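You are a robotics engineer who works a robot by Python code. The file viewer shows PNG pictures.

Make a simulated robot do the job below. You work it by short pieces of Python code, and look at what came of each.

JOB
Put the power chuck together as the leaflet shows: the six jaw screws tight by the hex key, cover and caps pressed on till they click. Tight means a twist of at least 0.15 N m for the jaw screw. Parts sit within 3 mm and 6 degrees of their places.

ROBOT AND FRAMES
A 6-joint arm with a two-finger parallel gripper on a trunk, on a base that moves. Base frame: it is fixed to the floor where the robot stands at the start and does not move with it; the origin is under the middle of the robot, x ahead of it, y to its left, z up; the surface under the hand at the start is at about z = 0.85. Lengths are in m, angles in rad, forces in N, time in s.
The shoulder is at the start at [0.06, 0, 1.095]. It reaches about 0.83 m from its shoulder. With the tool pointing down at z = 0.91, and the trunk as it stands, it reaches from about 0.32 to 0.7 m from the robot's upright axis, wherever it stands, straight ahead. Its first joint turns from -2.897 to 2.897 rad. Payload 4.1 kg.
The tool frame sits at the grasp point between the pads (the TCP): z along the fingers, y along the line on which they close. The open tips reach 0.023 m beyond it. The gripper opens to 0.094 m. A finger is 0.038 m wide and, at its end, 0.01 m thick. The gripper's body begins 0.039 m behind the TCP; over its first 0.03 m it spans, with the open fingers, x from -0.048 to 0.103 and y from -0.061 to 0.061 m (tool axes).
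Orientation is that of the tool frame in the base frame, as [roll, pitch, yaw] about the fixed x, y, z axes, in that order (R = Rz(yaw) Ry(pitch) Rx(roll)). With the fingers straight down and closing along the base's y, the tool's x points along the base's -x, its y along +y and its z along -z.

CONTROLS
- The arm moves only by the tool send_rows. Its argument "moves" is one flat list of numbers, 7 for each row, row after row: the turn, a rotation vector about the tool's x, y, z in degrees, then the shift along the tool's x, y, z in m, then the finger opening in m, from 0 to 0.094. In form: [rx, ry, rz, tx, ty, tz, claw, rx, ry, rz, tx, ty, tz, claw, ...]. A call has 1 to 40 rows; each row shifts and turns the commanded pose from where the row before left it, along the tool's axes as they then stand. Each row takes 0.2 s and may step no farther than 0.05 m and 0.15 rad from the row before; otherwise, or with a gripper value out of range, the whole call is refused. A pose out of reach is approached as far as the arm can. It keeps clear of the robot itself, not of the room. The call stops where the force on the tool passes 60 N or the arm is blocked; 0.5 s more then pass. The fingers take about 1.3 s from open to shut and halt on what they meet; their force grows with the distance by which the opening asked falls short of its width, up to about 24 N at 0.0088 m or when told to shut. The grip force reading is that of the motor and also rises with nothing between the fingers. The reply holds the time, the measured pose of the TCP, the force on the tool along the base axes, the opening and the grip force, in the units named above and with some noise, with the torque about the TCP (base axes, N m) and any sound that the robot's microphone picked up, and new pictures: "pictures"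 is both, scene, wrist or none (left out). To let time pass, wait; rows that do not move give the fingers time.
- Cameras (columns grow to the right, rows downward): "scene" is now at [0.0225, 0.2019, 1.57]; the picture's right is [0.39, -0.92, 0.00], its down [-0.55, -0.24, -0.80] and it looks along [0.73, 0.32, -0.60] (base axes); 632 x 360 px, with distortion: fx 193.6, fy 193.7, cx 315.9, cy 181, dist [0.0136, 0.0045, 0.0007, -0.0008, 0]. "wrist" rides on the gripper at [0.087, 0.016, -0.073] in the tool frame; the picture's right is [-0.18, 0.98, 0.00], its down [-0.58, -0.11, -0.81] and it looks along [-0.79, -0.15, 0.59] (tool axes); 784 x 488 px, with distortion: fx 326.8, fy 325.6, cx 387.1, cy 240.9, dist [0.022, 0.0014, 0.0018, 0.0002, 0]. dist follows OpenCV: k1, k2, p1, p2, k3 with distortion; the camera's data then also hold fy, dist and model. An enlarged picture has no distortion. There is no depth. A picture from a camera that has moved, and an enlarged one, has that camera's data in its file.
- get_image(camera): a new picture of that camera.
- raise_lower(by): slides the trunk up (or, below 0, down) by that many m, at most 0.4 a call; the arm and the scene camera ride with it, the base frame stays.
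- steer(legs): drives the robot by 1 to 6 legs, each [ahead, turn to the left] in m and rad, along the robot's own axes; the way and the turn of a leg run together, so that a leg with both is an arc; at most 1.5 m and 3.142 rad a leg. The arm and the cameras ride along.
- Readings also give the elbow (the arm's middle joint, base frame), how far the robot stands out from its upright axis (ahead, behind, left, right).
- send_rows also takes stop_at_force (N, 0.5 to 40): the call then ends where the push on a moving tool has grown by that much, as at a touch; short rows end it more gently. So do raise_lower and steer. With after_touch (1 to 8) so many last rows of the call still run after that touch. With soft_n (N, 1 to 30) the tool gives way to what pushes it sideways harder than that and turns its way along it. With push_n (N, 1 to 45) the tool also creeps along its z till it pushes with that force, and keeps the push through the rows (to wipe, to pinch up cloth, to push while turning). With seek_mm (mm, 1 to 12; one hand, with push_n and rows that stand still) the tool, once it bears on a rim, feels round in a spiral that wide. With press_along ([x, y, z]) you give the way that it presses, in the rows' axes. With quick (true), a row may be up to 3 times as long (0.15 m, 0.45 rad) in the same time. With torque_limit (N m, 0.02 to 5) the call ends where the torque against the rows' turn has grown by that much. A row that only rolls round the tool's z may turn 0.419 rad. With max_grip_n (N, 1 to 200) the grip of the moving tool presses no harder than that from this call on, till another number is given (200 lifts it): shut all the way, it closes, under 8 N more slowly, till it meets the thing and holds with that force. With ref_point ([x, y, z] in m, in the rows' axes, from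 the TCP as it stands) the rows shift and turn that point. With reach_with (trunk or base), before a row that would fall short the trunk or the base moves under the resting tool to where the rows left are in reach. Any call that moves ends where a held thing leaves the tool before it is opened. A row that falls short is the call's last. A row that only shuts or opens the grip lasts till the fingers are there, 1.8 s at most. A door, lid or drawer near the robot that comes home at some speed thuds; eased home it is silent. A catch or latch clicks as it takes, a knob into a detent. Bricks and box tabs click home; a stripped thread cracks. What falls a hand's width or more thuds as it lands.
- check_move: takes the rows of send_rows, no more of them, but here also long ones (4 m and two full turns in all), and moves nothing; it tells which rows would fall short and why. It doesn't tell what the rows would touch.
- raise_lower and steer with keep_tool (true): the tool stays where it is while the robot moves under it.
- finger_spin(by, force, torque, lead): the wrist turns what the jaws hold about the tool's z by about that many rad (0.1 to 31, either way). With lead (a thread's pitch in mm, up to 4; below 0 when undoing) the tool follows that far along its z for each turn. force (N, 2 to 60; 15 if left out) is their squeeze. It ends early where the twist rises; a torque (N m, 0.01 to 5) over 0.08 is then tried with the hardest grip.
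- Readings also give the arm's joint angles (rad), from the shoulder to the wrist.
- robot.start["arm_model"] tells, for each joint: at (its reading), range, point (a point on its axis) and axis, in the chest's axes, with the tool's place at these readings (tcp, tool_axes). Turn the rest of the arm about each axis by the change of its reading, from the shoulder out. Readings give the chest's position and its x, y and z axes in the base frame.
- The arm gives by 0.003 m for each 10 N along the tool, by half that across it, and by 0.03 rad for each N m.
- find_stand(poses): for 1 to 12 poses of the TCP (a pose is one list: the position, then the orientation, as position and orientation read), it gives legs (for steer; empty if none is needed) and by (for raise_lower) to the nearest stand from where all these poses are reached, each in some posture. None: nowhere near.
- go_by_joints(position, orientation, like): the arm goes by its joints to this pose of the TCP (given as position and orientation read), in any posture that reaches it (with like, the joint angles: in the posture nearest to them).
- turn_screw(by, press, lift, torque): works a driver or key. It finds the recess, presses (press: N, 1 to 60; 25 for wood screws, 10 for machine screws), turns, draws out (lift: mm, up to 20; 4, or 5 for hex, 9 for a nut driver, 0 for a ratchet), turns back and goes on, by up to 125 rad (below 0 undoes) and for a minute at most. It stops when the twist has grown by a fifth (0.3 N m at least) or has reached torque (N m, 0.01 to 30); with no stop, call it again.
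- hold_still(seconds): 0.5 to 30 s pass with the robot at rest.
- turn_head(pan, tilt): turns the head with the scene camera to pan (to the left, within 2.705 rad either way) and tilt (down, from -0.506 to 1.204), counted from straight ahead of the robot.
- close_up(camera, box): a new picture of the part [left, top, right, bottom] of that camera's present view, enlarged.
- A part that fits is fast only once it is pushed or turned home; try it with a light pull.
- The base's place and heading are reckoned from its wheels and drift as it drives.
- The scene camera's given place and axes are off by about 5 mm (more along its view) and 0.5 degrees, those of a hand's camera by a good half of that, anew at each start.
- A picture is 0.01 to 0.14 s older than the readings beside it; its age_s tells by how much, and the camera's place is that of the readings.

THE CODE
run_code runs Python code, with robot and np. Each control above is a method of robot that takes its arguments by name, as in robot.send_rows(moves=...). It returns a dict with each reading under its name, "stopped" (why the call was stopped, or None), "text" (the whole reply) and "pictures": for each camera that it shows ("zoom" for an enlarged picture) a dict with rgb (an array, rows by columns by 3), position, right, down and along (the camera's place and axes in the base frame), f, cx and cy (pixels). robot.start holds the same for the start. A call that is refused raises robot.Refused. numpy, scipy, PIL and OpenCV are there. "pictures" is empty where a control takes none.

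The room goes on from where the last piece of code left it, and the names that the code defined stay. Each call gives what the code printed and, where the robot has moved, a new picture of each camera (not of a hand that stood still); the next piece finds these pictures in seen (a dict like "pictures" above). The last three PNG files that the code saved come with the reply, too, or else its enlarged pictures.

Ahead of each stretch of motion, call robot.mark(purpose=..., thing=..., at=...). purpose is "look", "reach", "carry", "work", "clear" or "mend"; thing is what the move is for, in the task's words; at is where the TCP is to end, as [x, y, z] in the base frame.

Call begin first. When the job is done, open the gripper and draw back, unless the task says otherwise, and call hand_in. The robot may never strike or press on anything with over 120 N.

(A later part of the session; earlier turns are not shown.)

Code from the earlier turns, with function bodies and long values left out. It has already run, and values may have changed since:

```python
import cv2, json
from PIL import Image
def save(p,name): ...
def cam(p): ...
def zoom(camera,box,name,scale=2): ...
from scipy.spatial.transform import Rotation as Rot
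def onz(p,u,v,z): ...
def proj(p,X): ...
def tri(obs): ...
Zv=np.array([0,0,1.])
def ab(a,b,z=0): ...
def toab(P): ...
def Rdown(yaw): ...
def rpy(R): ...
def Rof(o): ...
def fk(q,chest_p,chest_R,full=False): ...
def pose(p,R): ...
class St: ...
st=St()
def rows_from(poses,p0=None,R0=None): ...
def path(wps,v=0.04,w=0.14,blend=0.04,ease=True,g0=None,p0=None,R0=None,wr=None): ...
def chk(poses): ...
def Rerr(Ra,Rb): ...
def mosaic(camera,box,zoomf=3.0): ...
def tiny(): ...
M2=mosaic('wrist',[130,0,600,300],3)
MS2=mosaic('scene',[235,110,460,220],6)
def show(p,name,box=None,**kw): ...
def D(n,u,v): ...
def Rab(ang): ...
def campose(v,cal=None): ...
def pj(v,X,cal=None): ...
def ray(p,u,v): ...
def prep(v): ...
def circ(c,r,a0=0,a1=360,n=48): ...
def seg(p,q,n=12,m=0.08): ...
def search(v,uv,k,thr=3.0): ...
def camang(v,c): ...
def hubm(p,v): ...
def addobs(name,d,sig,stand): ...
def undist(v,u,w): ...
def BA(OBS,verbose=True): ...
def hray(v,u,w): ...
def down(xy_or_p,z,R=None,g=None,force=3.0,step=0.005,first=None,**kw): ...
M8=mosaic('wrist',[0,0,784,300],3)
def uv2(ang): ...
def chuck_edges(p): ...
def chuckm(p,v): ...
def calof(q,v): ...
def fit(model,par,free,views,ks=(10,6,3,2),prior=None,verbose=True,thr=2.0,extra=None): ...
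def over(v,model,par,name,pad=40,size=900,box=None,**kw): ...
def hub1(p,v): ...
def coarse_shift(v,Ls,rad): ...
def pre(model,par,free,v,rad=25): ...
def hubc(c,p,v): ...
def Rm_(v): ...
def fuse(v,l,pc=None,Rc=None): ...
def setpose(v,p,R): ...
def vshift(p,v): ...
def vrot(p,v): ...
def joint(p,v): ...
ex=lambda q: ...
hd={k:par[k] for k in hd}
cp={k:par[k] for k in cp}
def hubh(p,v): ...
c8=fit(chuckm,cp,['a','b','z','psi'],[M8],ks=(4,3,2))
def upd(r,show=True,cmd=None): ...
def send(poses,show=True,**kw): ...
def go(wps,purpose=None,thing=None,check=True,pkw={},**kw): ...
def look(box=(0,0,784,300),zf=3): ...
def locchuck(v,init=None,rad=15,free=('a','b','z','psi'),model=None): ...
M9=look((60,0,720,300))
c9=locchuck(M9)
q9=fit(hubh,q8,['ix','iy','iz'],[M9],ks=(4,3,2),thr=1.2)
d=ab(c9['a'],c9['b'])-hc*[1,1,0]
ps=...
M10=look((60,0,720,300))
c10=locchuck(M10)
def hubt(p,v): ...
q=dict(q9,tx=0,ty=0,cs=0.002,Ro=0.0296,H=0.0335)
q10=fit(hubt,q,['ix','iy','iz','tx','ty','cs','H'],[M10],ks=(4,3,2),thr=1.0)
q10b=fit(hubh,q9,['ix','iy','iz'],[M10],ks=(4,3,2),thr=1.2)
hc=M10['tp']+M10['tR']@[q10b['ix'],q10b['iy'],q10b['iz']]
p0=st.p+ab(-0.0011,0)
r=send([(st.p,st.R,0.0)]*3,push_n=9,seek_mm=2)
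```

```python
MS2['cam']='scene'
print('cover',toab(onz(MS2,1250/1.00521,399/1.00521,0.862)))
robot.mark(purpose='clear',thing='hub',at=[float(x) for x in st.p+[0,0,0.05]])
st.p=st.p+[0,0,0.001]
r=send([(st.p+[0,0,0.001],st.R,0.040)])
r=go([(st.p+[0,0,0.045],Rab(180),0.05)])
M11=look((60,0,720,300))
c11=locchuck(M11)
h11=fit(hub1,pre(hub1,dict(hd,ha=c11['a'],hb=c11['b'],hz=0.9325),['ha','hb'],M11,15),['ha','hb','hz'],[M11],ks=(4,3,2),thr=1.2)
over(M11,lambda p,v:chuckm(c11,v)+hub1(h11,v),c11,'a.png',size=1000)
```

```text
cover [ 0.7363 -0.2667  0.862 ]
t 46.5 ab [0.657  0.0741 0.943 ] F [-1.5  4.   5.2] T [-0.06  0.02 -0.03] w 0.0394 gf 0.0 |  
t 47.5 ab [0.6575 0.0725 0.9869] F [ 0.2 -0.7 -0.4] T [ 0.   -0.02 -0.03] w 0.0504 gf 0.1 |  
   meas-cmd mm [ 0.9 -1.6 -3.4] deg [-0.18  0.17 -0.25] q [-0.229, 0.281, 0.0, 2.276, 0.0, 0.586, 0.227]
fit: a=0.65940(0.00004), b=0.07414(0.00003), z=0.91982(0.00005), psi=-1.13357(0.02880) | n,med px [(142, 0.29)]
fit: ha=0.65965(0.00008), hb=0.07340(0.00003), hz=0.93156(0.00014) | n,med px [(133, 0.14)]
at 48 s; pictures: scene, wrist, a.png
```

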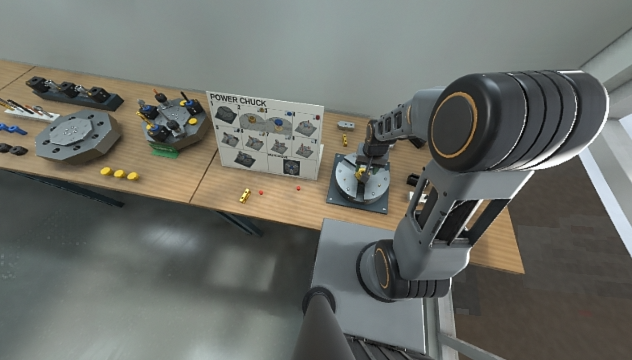

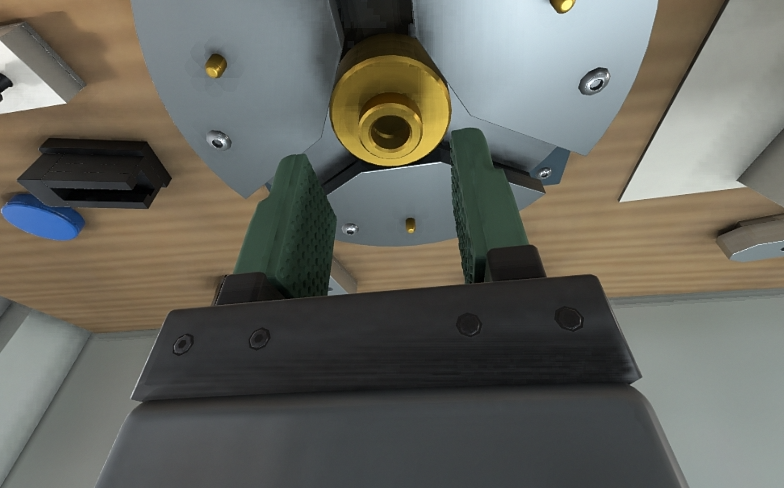

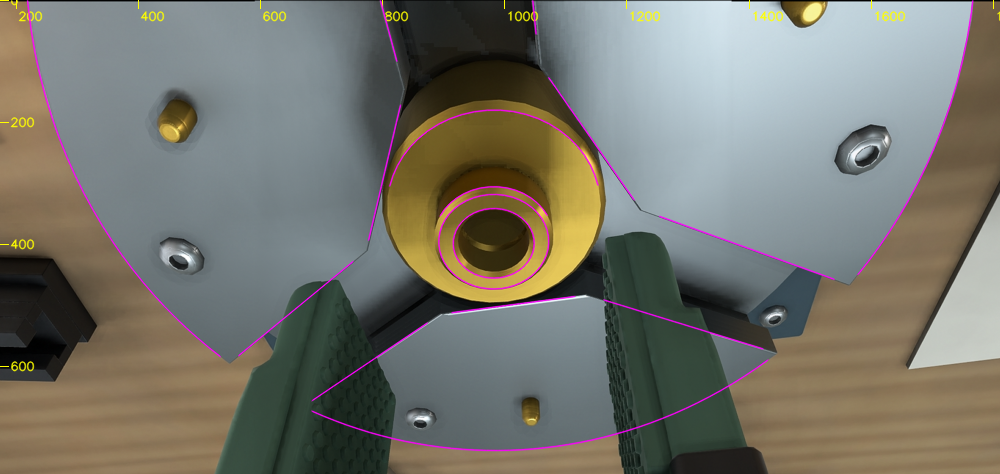

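```python
def coverm(p,v):
    c=ab(p['ca'],p['cb_'],p['cz']);an=camang(v,c)
    return [circ(c,p['cr'])]+[circ(c-Zv*p['cH'],p['cr2'],an-60,an+60,20)]
w=seen['wrist'];w['cam']='wrist';x=toab(onz(w,42,219.5,0.862));print(x)
r=go([(ab(0.69,-0.05,0.99),Rab(180),0.06),(ab(x[0],x[1],0.935),Rab(180),0.066)],'reach','cover',pkw=dict(blend=0.08))
M12=look((0,0,784,300));show(M12,'a.png',size=1500)
```

```text
[ 0.7399 -0.2684  0.862 ]
t 50.7 ab [ 0.7393 -0.2683  0.934 ] F [-0.5 -0.1 -0.4] T [-0.01 -0.   -0.01] w 0.0654 gf 0.1 |  
   meas-cmd mm [-0.6  0.1 -1. ] deg [-0.08  0.09  0.03] q [0.567, 0.749, 0.0, 1.667, -0.007, 0.728, -0.571]
at 51 s; pictures: scene, wrist, a.png
```

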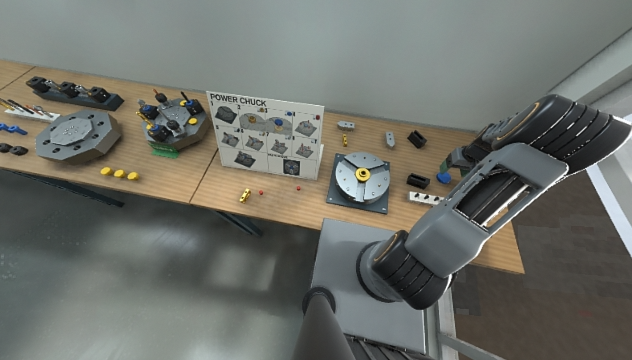

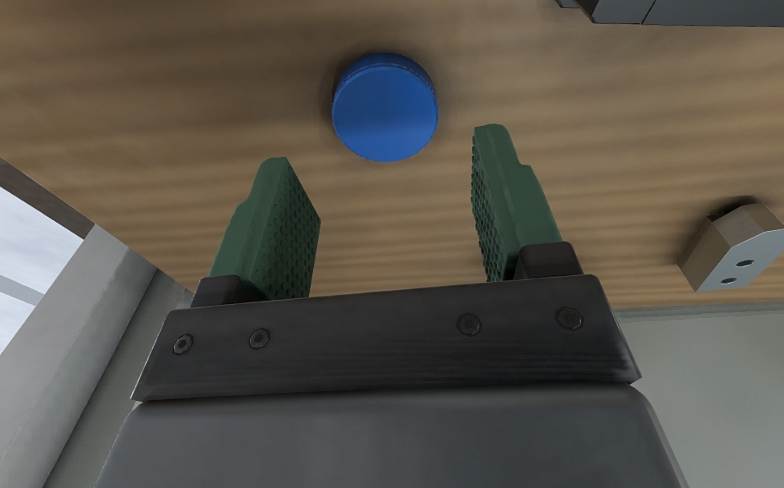

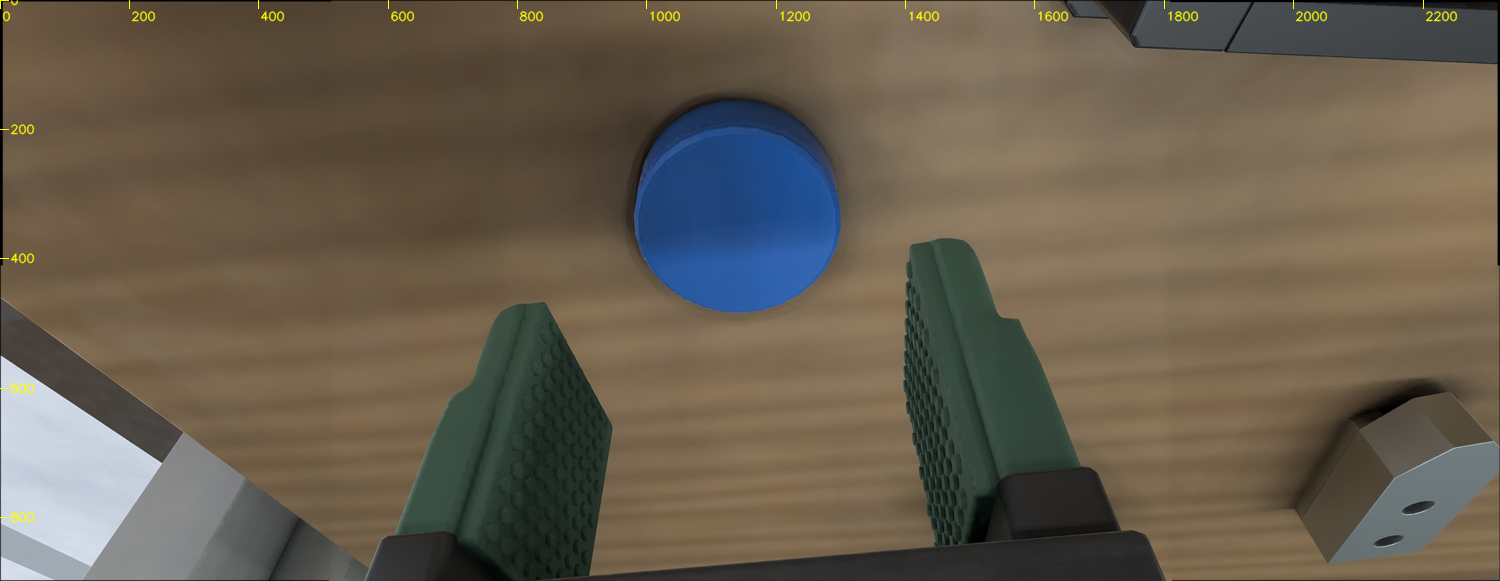

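```python
def coverm(p,v,c=None):
    c=ab(p['ca'],p['cb_'],p['cz']) if c is None else c;an=camang(v,c)
    return [circ(c,p['cr'],an+110,an+250,30),circ(c,p['cr'],an-70,an+70,30),circ(c-Zv*p['cc'],p['cr']+p['cc'],an-70,an+70,30),circ(c-Zv*p['cH'],p['cr']+p['cc'],an-50,an+50,20)]
kp=dict(ca=0.7399,cb_=-0.2684,cz=0.864,cr=0.0238,cc=0.0012,cH=0.013)
kp=pre(coverm,kp,['ca','cb_'],M12,20)
kp=fit(coverm,kp,['ca','cb_','cr','cH','cc'],[M12],ks=(8,5,3,2),thr=1.0)
kp=fit(coverm,kp,['ca','cb_','cz','cr','cH','cc'],[M12,M8],ks=(8,5,3,2),thr=1.0)
over(M12,coverm,kp,'a.png',size=600);over(M8,coverm,kp,'b.png',size=600)
```

```text
fit: ca=0.74387(0.00004), cb_=-0.26946(0.00004), cr=0.02508(0.00004), cH=0.01417(0.00013), cc=0.00108(0.00004) | n,med px [(109, 0.33)]
fit: ca=0.74409(0.00007), cb_=-0.26949(0.00004), cz=0.86363(0.00011), cr=0.02515(0.00004), cH=0.01418(0.00012), cc=0.00106(0.00004) | n,med px [(109, 0.32), (54, 0.53)]
at 51 s; pictures: a.png, b.png
```

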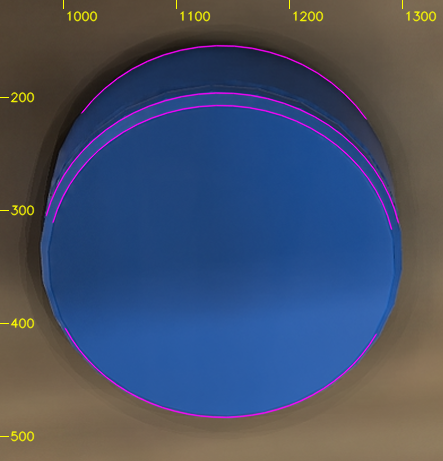

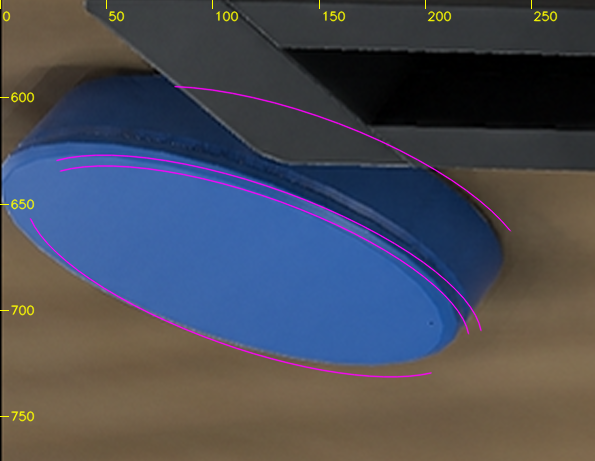

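```python
def grasp(p,R,gopen,thing,via=None,**kw):
    wps=([] if via is None else via)+[(np.array(p),R,gopen)]
    ps=path(wps,v=0.03,blend=0.02)
    ps+=[(np.array(p),R,0.0)]
    t=robot.check_move(moves=rows_from(ps[:40]))['text']
    if 'every row is in reach' not in t: print('CHECK:',t); raise RuntimeError('reach')
    robot.mark(purpose='reach',thing=thing,at=[float(x) for x in p])
    return send(ps,**kw)
r=grasp(ab(0.7437,-0.2695,0.876),Rab(180),0.062,'cover')
M13=look((255,70,516,232))
def coverh(p,v): return coverm(p,v,v['tp']+v['tR']@[p['ix'],p['iy'],p['iz']])
k13=fit(coverh,pre(coverh,dict(kp,ix=0,iy=0,iz=0.012),['ix','iy'],M13,25),['ix','iy','iz'],[M13],ks=(6,4,3,2),thr=1.0)
over(M13,coverh,k13,'a.png',size=700)
```

```text
t 53.2 ab [ 0.7434 -0.2686  0.876 ] F [-0.6 -0.2  0.4] T [ 0.02  0.   -0.03] w 0.0513 gf 23.8 |  
fit: ix=-0.00054(0.00010), iy=-0.00030(0.00004), iz=0.01175(0.00015) | n,med px [(89, 0.45)]
at 53 s; pictures: scene, wrist, a.png
```

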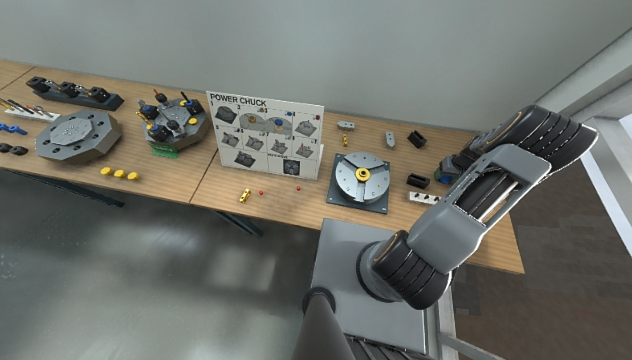

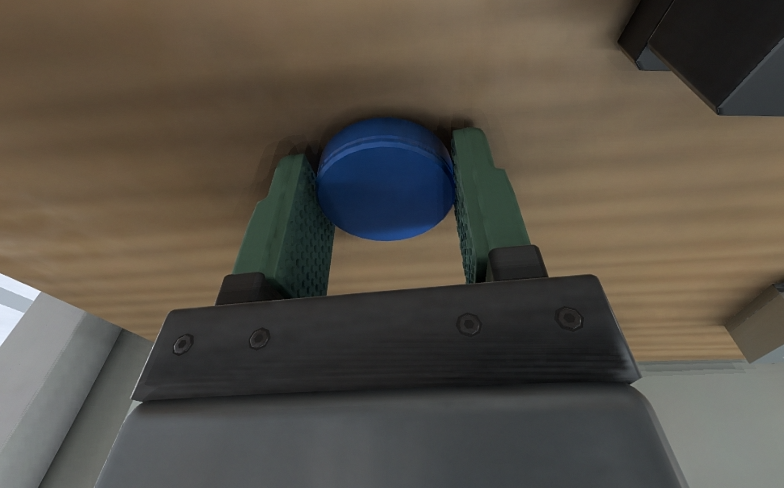

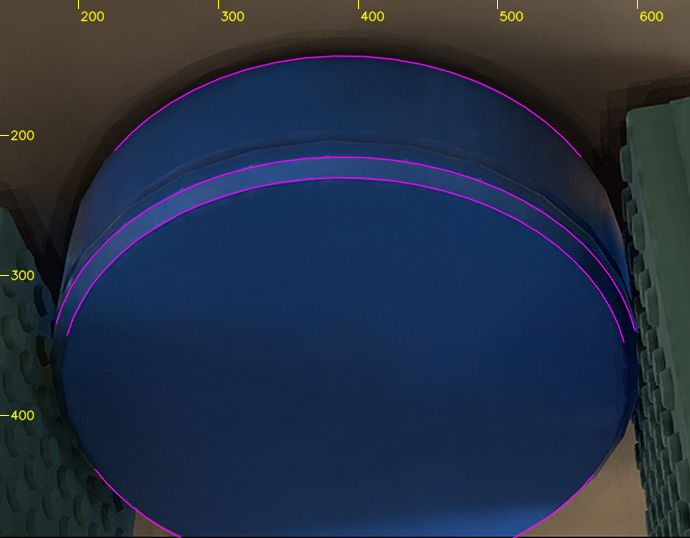

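```python
HUBOFF=np.array([h11['ha']-c11['a'],h11['hb']-c11['b'],h11['hz']-c11['z']]);print(HUBOFF)
exr=lambda q:[(q['cr']+q['cc']-0.0259)/0.00002]
kp=fit(coverm,kp,['ca','cb_','cz','cr','cH','cc'],[M12],ks=(3,2),thr=1.0,extra=exr)
cp.update(a=0.659,b=0.0747,z=0.9196,psi=-1.22)
tg=ab(cp['a']+HUBOFF[0],cp['b']+HUBOFF[1],0.9316+0.026+0.008)
r=go([(ab(0.735,-0.25,0.975),Rab(180),0.0),(ab(0.67,0.03,0.99),Rab(180),0.0),(tg,Rab(180),0.0)],'carry','cover',pkw=dict(blend=0.05))
M14=look((60,0,720,300))
c14=locchuck(M14)
k14=fit(coverh,dict(k13,**{k:kp[k] for k in('cr','cc','cH')}),['ix','iy','iz'],[M14],ks=(6,4,3,2),thr=1.0)
kc=M14['tp']+M14['tR']@[k14['ix'],k14['iy'],k14['iz']]
dd=toab(kc)-np.array([c14['a'],c14['b'],c14['z']])-HUBOFF;print('cover top - hub top mm',(dd*1000).round(2))
over(M14,lambda p,v:chuckm(c14,v)+coverh(k14,v)+hubc(ab(*(np.array([c14['a'],c14['b'],c14['z']])+HUBOFF)),hd,v)[3:],c14,'a.png',box=[600,50,1400,750],size=1000,gamma=0.8)
```

```text
[ 0.0002 -0.0007  0.0117]
fit: ca=0.74298(0.00013), cb_=-0.26927(0.00004), cz=0.86538(0.00024), cr=0.02484(0.00004), cH=0.01403(0.00014), cc=0.00106(0.00004) | n,med px [(108, 0.35)]
t 56.3 ab [0.6613 0.0736 0.9669] F [ 0.4  0.7 -0.5] T [-0.03 -0.01  0.02] w 0.0513 gf 23.5 |  
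   meas-cmd mm [ 2.  -0.4  1.3] deg [ 0.36 -0.02 -0.54] q [-0.225, 0.344, 0.0, 2.269, 0.01, 0.525, 0.218]
fit: a=0.65883(0.00004), b=0.07521(0.00002), z=0.91972(0.00004), psi=-1.24921(0.02658) | n,med px [(120, 0.21)]
fit: ix=0.00045(0.00007), iy=-0.00003(0.00004), iz=0.01078(0.00009) | n,med px [(105, 0.5)]
cover top - hub top mm [ 1.09 -0.38 24.29]
at 56 s; pictures: scene, wrist, a.png
```

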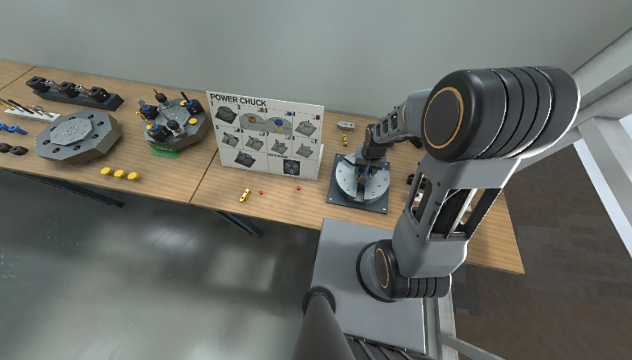

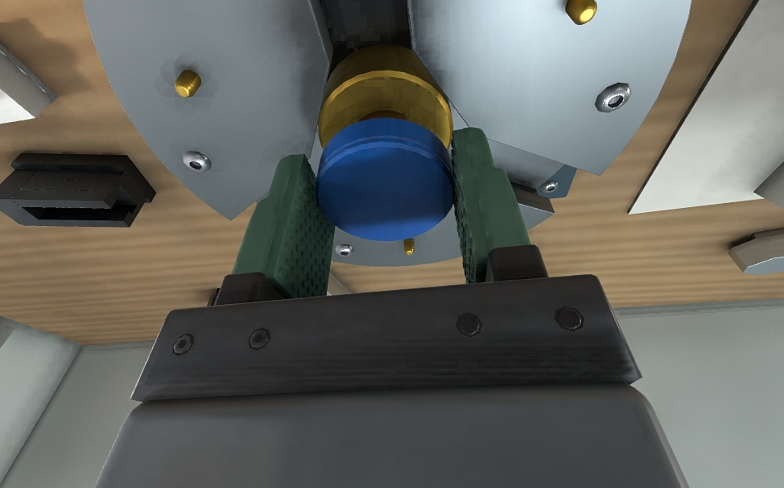

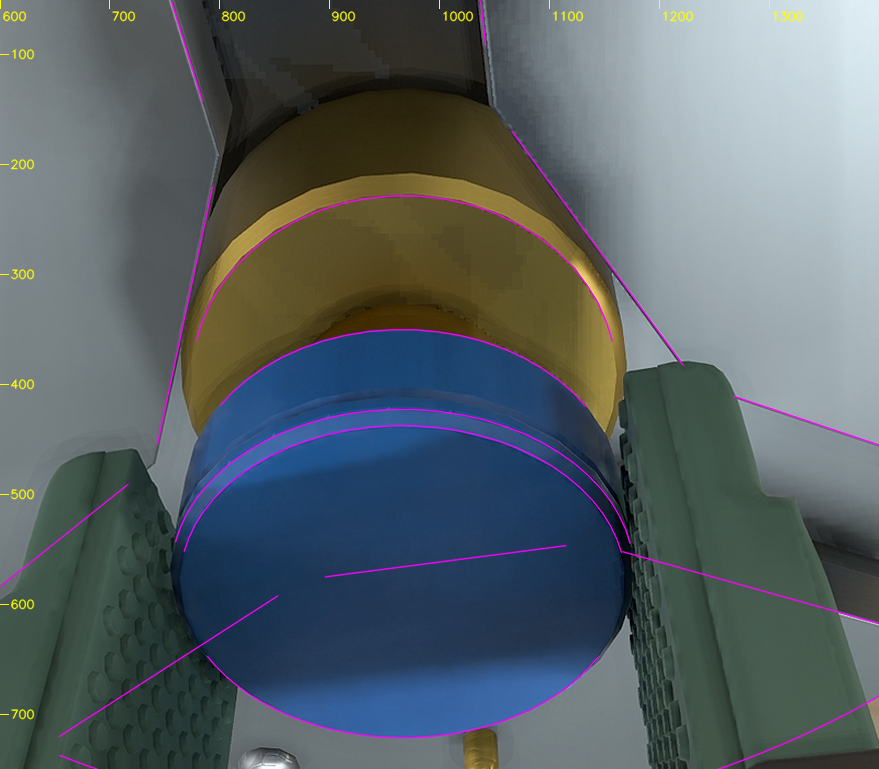

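```python
z14=st.p[2]
robot.mark(purpose='carry',thing='cover',at=[float(x) for x in st.p+ab(-0.0009,0.0004,-0.02)])
r=down(st.p+ab(-0.0010,0.0004),z14-0.023,Rab(180),0.0,force=5.0,step=0.003,first=1)
print('went down mm',(z14-st.p[2])*1000)
```

```text
t 58.6 ab [0.6599 0.0741 0.9462] F [ 0.1 -0.6  0.8] T [0.07 0.02 0.03] w 0.0513 gf 24.5 | stopped in row 8: the force on the tool changed by as much as was asked; the commanded pose now lies on the ro ['heard: snap']
went down mm 20.36354211036384
at 59 s; pictures: scene, wrist
```

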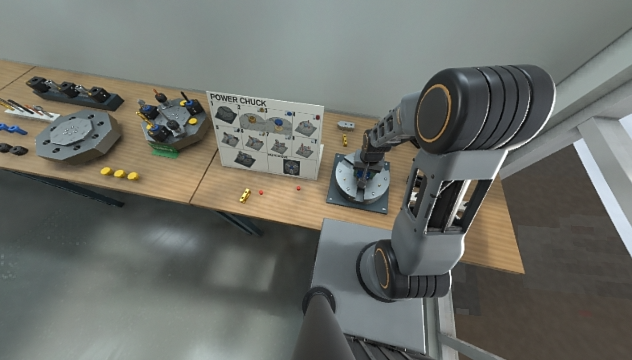

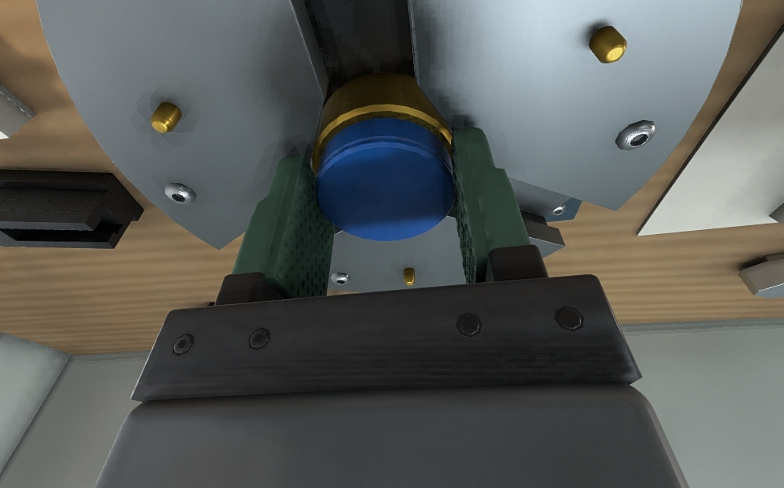

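```python
robot.mark(purpose='work',thing='cover',at=[float(x) for x in st.p])
p0=st.p.copy()
r=send([(p0-[0,0,0.002],st.R,0.0),(p0-[0,0,0.0035],st.R,0.0),(p0-[0,0,0.0035],st.R,0.0)])
r=send([(p0-[0,0,0.001],st.R,0.0),(p0+[0,0,0.0012],st.R,0.0),(p0+[0,0,0.0012],st.R,0.0),(p0+[0,0,0.0012],st.R,0.0)])
M15=look((60,0,720,300))
c15=locchuck(M15)
k15=fit(coverh,k14,['ix','iy','iz'],[M15],ks=(6,4,3,2),thr=1.0)
kc=M15['tp']+M15['tR']@[k15['ix'],k15['iy'],k15['iz']]
print('cover top - chuck mm',((toab(kc)-np.array([c15['a'],c15['b'],c15['z']]))*1000).round(2))
```

```text
t 59.3 ab [0.6597 0.0741 0.9459] F [-1.1 -0.7  8.7] T [0.05 0.03 0.01] w 0.0513 gf 23.8 |  
t 60.2 ab [0.6598 0.0744 0.9462] F [ 0.2 -1.  -2.9] T [0. 0. 0.] w 0.0513 gf 23.9 |  ['mean force: [-0.06, -0.33, -2.42]']
fit: a=0.65903(0.00005), b=0.07526(0.00003), z=0.92006(0.00004), psi=-1.25219(0.02842) | n,med px [(116, 0.52)]
fit: ix=0.00031(0.00007), iy=-0.00007(0.00004), iz=0.01088(0.00009) | n,med px [(104, 0.47)]
cover top - chuck mm [ 0.64 -0.81 15.14]
at 60 s; pictures: scene, wrist, 160_zoom.png, 161_zoom.png, 162_zoom.png
```

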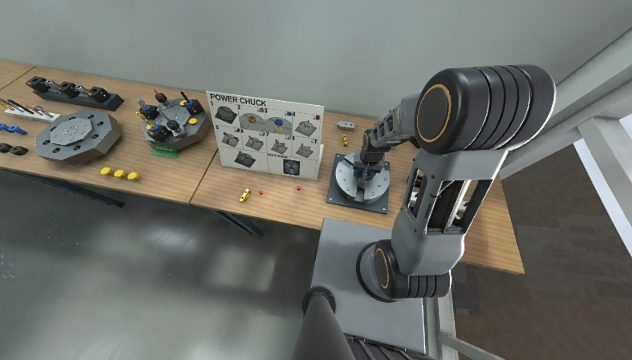

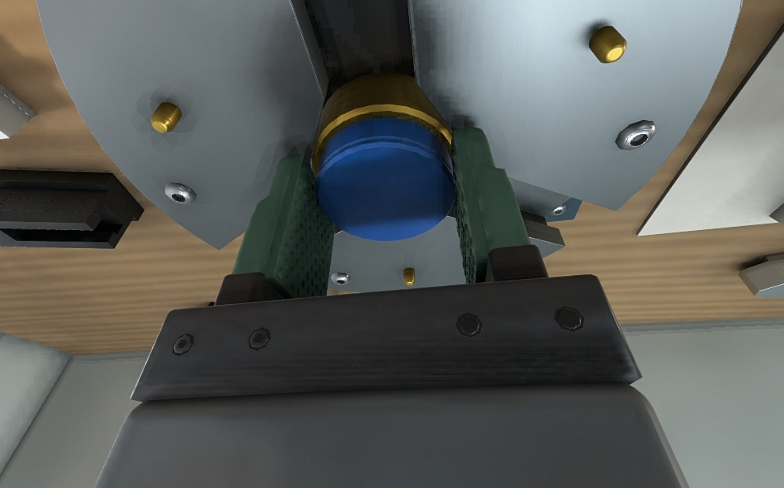

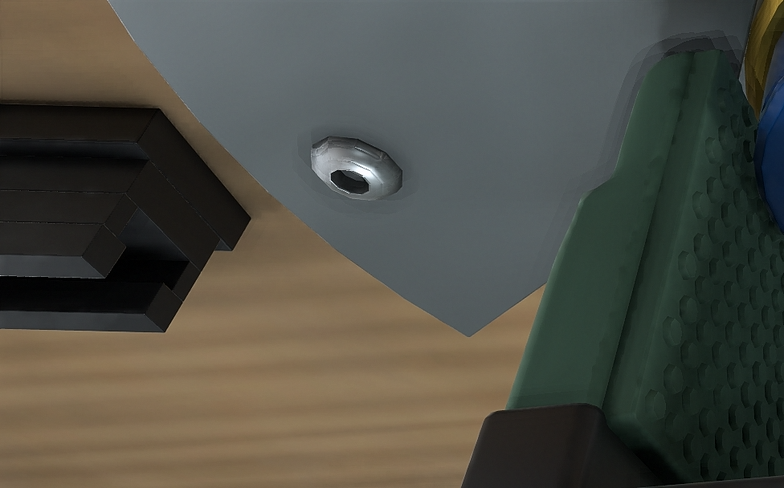

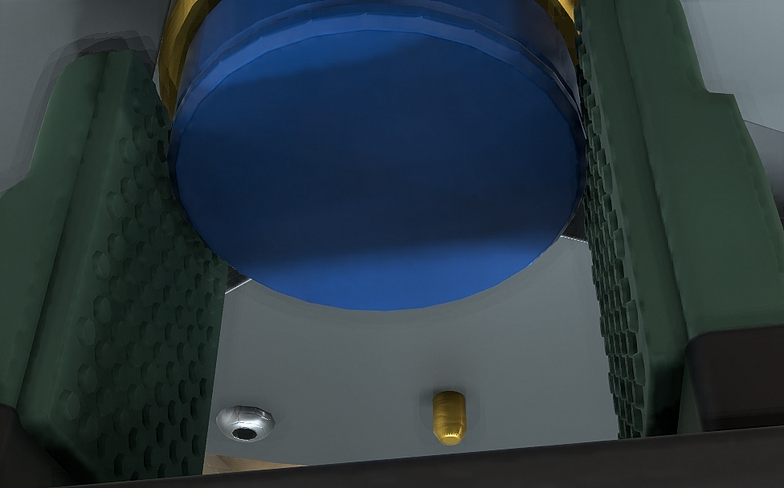

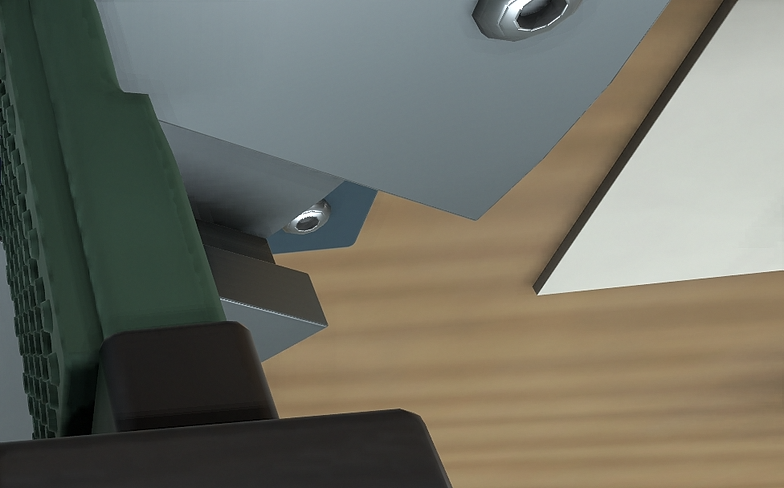

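```python
_look=look
def look(box=(0,0,784,300),zf=3):
    v=_look(box,zf); Image.fromarray(cv2.resize(v['rgb'],(64,32))).save('c.png'); return v
robot.mark(purpose='clear',thing='cover',at=[float(x) for x in st.p+[0,0,0.04]])
r=send([(st.p,st.R,0.060)],show=False)
print(toab(onz(M2,1112/0.99502,476/0.99502,0.862)),toab(onz(M2,1166/0.99502,637/0.99502,0.862)))
r=go([(st.p+[0,0,0.04],Rab(180),0.06),(ab(0.585,0.22,0.985),Rab(180),0.04),(ab(0.581,0.318,0.925),Rab(180),0.032)],'reach','cap',pkw=dict(blend=0.05))
M16=look((0,0,784,300));show(M16,'a.png',size=1500)
def cyl(c,r,z0,z1,v,n=8):
    o=campose(v)[0];d=(o-c)[:2];D_=np.linalg.norm(d);an=np.arctan2(d[1],d[0]);da=np.arccos(r/D_)
    return [seg(np.array([c[0]+r*np.cos(an+s*da),c[1]+r*np.sin(an+s*da),z0]),np.array([c[0]+r*np.cos(an+s*da),c[1]+r*np.sin(an+s*da),z1]),n,0.0) for s in(1,-1)]
NIP={'B':0,'L':120,'R':-120}
def nippos(c,n,rn=None): return ab(c['a'],c['b'],c['z'])+uv2(NIP[n]+c['psi'])[0]*(rn or RN)
def nipm(c,p,v,names='BLR'):
    Ls=[]
    for n in names:
        x=nippos(c,n,p['rn']);an=camang(v,x)
        Ls+=cyl(x,p['nr'],x[2]+0.001,x[2]+p['nh']-0.002,v)+[circ(x+Zv*p['nh'],p['nt'],n=20),circ(x,p['nr'],an-60,an+60,10)]
    return Ls
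npar=dict(rn=0.077,nr=0.003,nh=0.008,nt=0.0018)
over(M15,lambda p,v:nipm(c15,p,v,'L'),npar,'b.png',size=400);over(M15,lambda p,v:nipm(c15,p,v,'R'),npar,'c.png',size=400)
```

```text
[0.5823 0.3183 0.862 ] [0.5369 0.4627 0.862 ]
t 63.6 ab [0.5796 0.3176 0.9269] F [-0.5  0.5 -0.8] T [ 0.01 -0.   -0.01] w 0.0322 gf 0.0 |  
   meas-cmd mm [-1.4 -0.4  1.9] deg [-0.11  0.01  0.32] q [-0.909, 0.585, 0.0, 2.021, 0.0, 0.536, 0.897]
at 64 s; pictures: scene, wrist, a.png, b.png, c.png
```

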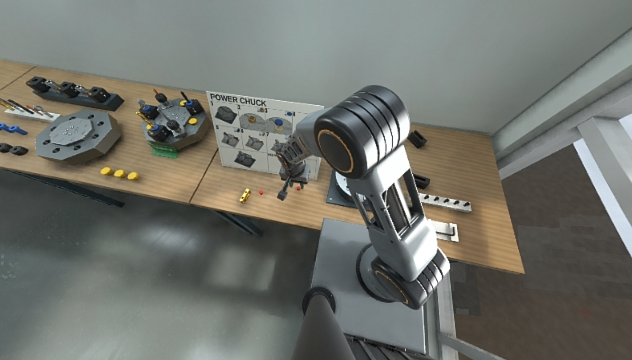

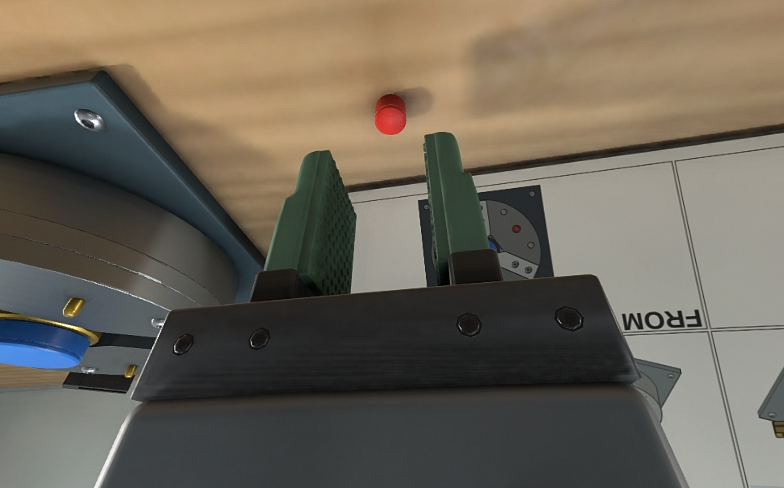

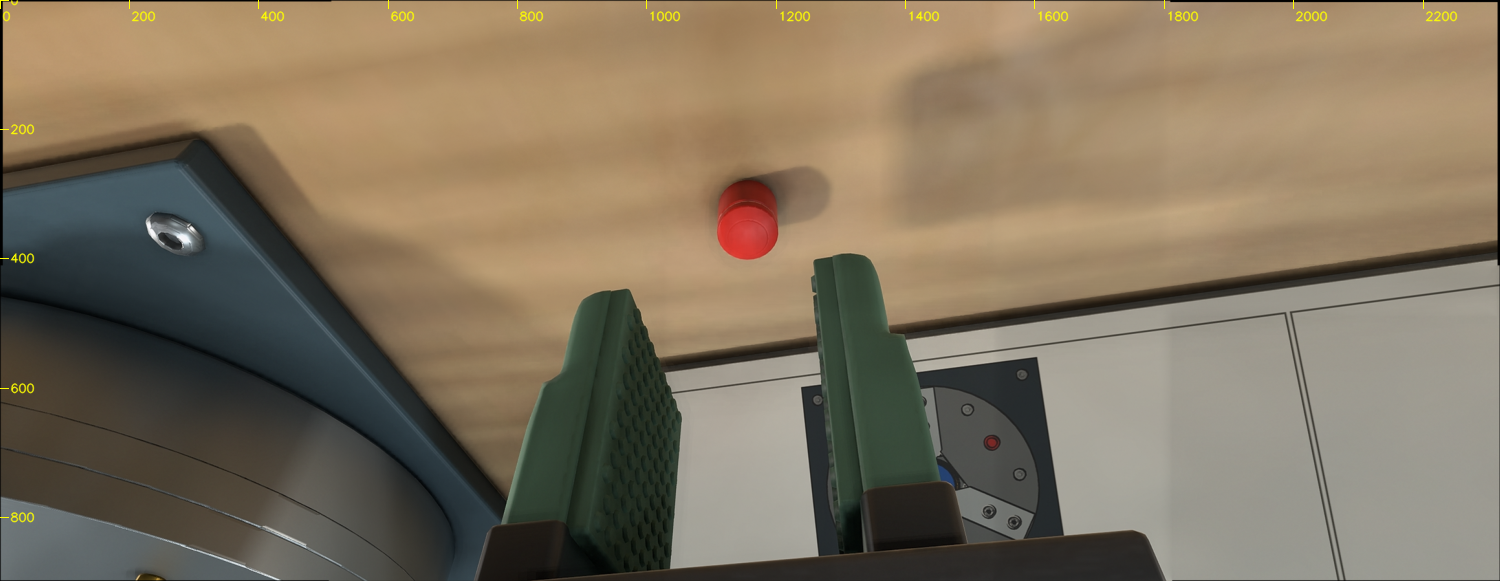

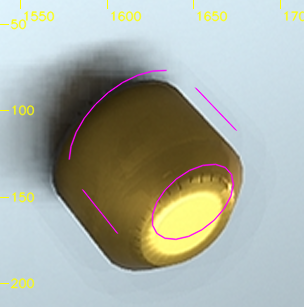

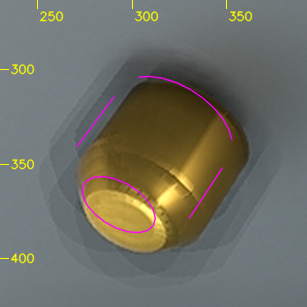

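```python
CV={M8['id']:c8,M9['id']:c9,M11['id']:c11,M14['id']:c14,M15['id']:c15}
npar=dict(rn=0.076,nr=0.003,nh=0.009,nt=0.0018)
def nipv(p,v):
    Ls=[]
    for n in 'LR':
        c=CV[v['id']];x=nippos(c,n,p['rn']);an=camang(v,x)
        Ls+=cyl(x,p['nr'],x[2]+0.0015,x[2]+p['nh']-0.003,v)+[circ(x+Zv*p['nh'],p['nt'],an+110,an+250,n=10)]
    return Ls
npar=fit(nipv,npar,['rn','nr','nh'],[M8,M9,M14,M15],ks=(10,6,4,3));RN=npar['rn']
over(M15,lambda p,v:nipm(c15,p,v,'L'),npar,'b.png',size=400)
def capm(p,v,c=None):
    c=ab(p['ka'],p['kb'],p['kz']) if c is None else c;an=camang(v,c)   # c: centre of the bottom
    return cyl(c,p['kr'],c[2]+0.001,c[2]+p['kH']-0.001,v,10)+[circ(c,p['kr'],an-65,an+65,16),circ(c+Zv*p['kH'],p['kr'],an+110,an+250,16)]
x=toab(onz(M16,1157,357,0.862));qp=dict(ka=x[0],kb=x[1],kz=0.8497,kr=0.007,kH=0.012)
qp=fit(capm,pre(capm,qp,['ka','kb'],M16,15),['ka','kb','kr','kH'],[M16],ks=(6,4,3,2))
over(M16,capm,qp,'a.png',size=500)
```

```text
fit: rn=0.07622(0.00001), nr=0.00318(0.00001), nh=0.00961(0.00004) | n,med px [(50, 0.38), (50, 0.67), (42, 0.66), (51, 0.36)]
fit: ka=0.58174(0.00008), kb=0.31884(0.00003), kr=0.00752(0.00004), kH=0.01125(0.00019) | n,med px [(52, 0.07)]
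at 64 s; pictures: b.png, a.png
```

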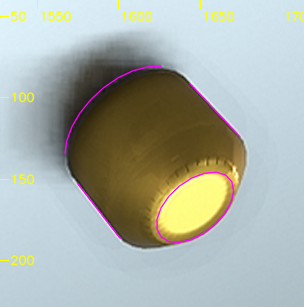

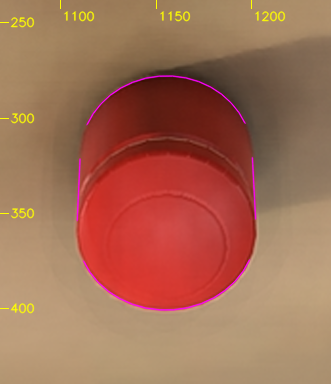

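```python
r=grasp(ab(qp['ka'],qp['kb'],0.8755),Rab(180),0.026,'cap')
def caph(p,v): return capm(p,v,v['tp']+v['tR']@[p['ix'],p['iy'],p['iz']])[2:]
M17=look((300,100,480,260),4)
zc=st.p[2]-0.8497
i17=fit(caph,pre(caph,dict(qp,ix=0,iy=0,iz=zc),['ix','iy'],M17,25),['ix','iy','kH'],[M17],ks=(6,4,3,2))
over(M17,caph,i17,'b.png',size=500);print(zc)
cp.update(a=0.659,b=0.075,z=0.9197,psi=-1.25)
x=nippos(cp,'R');tg=x+Zv*(0.0096+0.012+zc)-Rab(180)@[i17['ix'],i17['iy'],0]
r=go([(ab(0.585,0.30,0.985),Rab(180),0.0),(tg+ab(0,0.04,0.02),Rab(180),0.0),(tg,Rab(180),0.0)],'carry','cap',pkw=dict(blend=0.05))
M18=look((60,0,784,300))
c18=locchuck(M18)
over(M18,lambda p,v:chuckm(c18,v)+caph(i17,v)+nipm(c18,npar,v),c18,'a.png',size=1200,box=[300,0,2100,900])
```

```text
t 65.5 ab [0.5815 0.3193 0.8747] F [ 0.2 -0.4  0.3] T [ 0.02  0.02 -0.03] w 0.0141 gf 23.7 |  
fit: ix=-0.00071(0.00004), iy=-0.00021(0.00006), kH=0.01137(0.00007) | n,med px [(25, 0.27)]
0.025239588750667452
t 68.4 ab [0.6212 0.0108 0.9658] F [-0.3 -0.3 -0.6] T [-0.02  0.03 -0.01] w 0.0141 gf 24.2 |  
   meas-cmd mm [ 2.4  0.8 -0.8] deg [ 0.11 -0.01  0.32] q [-0.045, 0.246, 0.0, 2.438, 0.003, 0.457, 0.03]
fit: a=0.65966(0.00005), b=0.07575(0.00003), z=0.92015(0.00005), psi=-1.27849(0.03135) | n,med px [(145, 0.53)]
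at 68 s; pictures: scene, wrist, b.png, c.png, a.png
```

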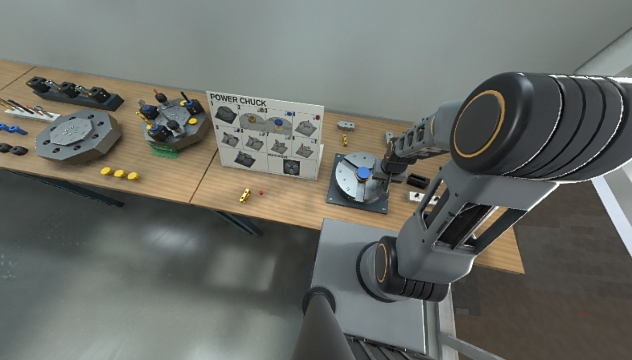

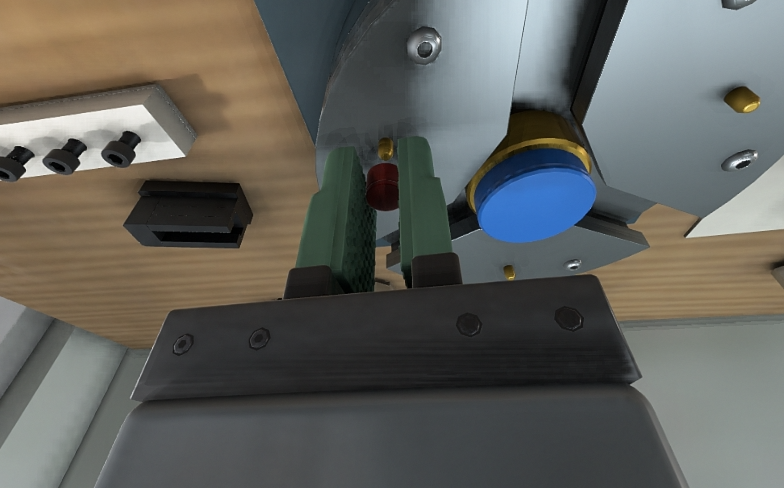

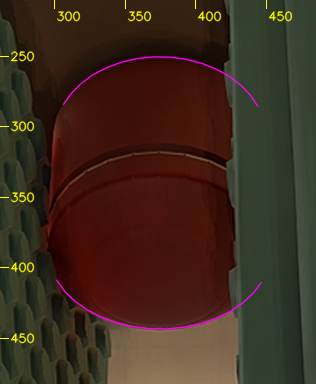

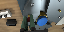

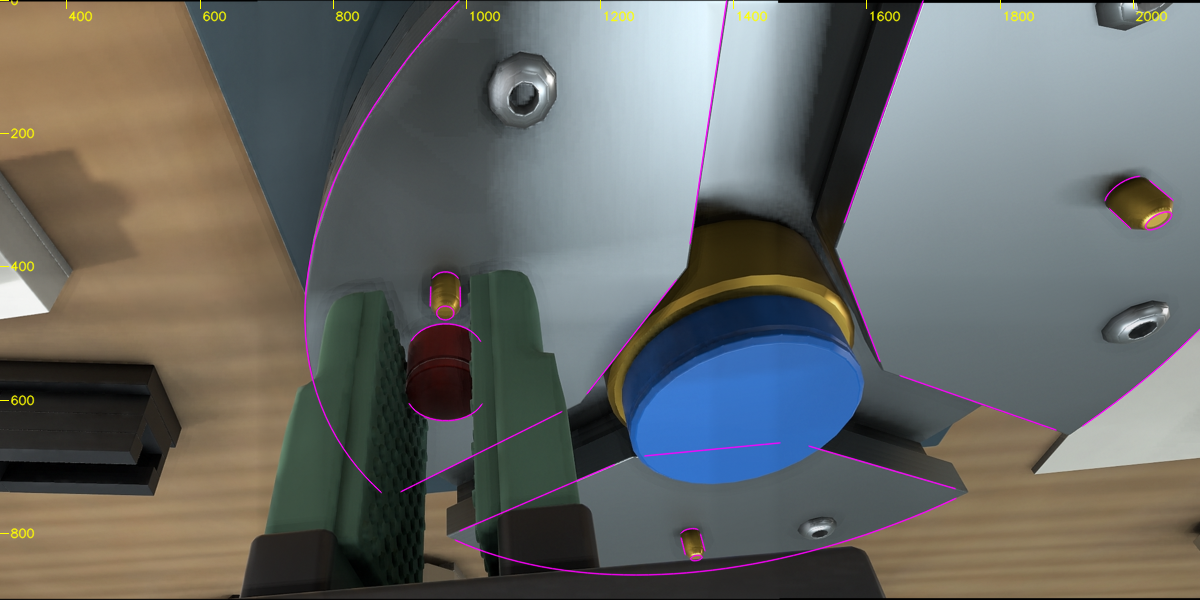

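```python
def place_cap(c,n,ix,zc,R):
    x=nippos(c,n);tg=x-R@[ix,0,0];print('corr mm',(toab(tg-st.p)*1000).round(1))
    zs=c['z']+zc
    robot.mark(purpose='work',thing='cap',at=[float(tg[0]),float(tg[1]),float(zs)])
    r=down(tg,zs-0.004,R,0.0,force=9.0,step=0.0035,first=1)
    print('above seat mm',round((st.p[2]-zs)*1000,1));return r
r=place_cap(c18,'R',-0.00045,zc,Rab(180))
```

```text
corr mm [ -1.1  -0.1 -45.5]
t 70.5 ab [0.6206 0.0103 0.9458] F [ 1.2  0.4 -0.8] T [-0.02 -0.01 -0.02] w 0.0141 gf 23.8 | stopped in row 7: the force on the tool changed by as much as was asked; the commanded pose now lies on the ro ['heard: snap']
above seat mm 0.4
at 71 s; pictures: scene, wrist
```

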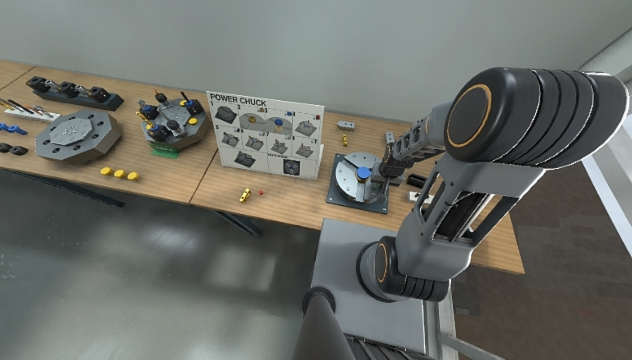

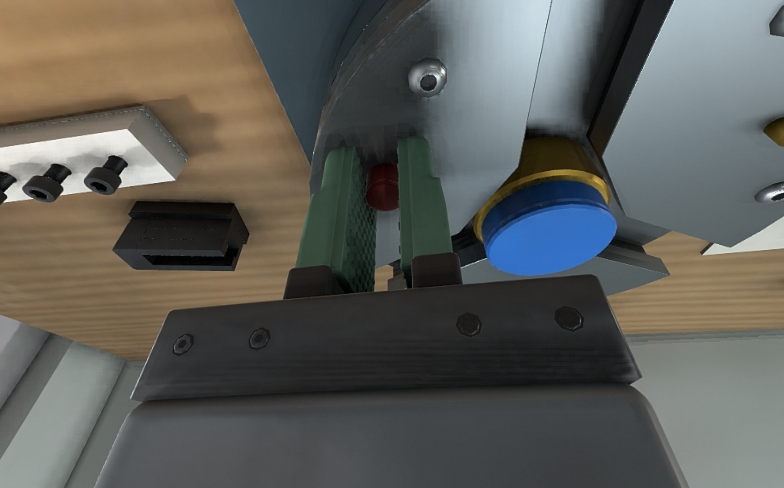

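```python
def pulltest(thing,d=0.001):
    p0=st.p.copy();robot.mark(purpose='work',thing=thing,at=[float(x) for x in p0])
    r=send([(p0+[0,0,d],st.R,0.0)]*3);return r
r=pulltest('cap',0.0008)
assert r['contact_force'][2]<-1.2
robot.mark(purpose='clear',thing='cap',at=[float(x) for x in st.p+[0,0,0.04]])
r=send([(st.p-[0,0,0.0005],st.R,0.026)],show=False)
r=go([(st.p+[0,0,0.04],Rab(180),0.028),(ab(0.57,0.24,0.99),Rab(180),0.03),(ab(0.536,0.463,0.925),Rab(180),0.03)],'reach','cap',pkw=dict(blend=0.06))
M19=look((0,0,784,300))
x=toab(onz(M19,1157,357,0.862));qp1=dict(qp,ka=x[0],kb=x[1])
qp1=fit(capm,pre(capm,qp1,['ka','kb'],M19,50),['ka','kb'],[M19],ks=(6,4,3,2))
over(M19,capm,qp1,'a.png',size=1200,box=[600,0,2000,700])
```

```text
t 71.2 ab [0.6207 0.0104 0.9458] F [ 1.9  3.  -2.4] T [ 0.05  0.02 -0.01] w 0.0141 gf 23.8 |  ['mean force: [0.96, 4.13, -2.6]']
t 75.7 ab [0.5356 0.4624 0.9241] F [-0.4 -0.1 -0.4] T [-0.03 -0.02 -0.01] w 0.0294 gf 0.1 |  
   meas-cmd mm [-0.4 -0.6 -0.9] deg [-0.42 -0.13 -0.14] q [-1.159, 0.815, 0.0, 1.576, -0.002, 0.757, 1.157]
fit: ka=0.53680(0.00005), kb=0.46575(0.00004) | n,med px [(52, 0.39)]
at 76 s; pictures: scene, wrist, c.png, a.png
```

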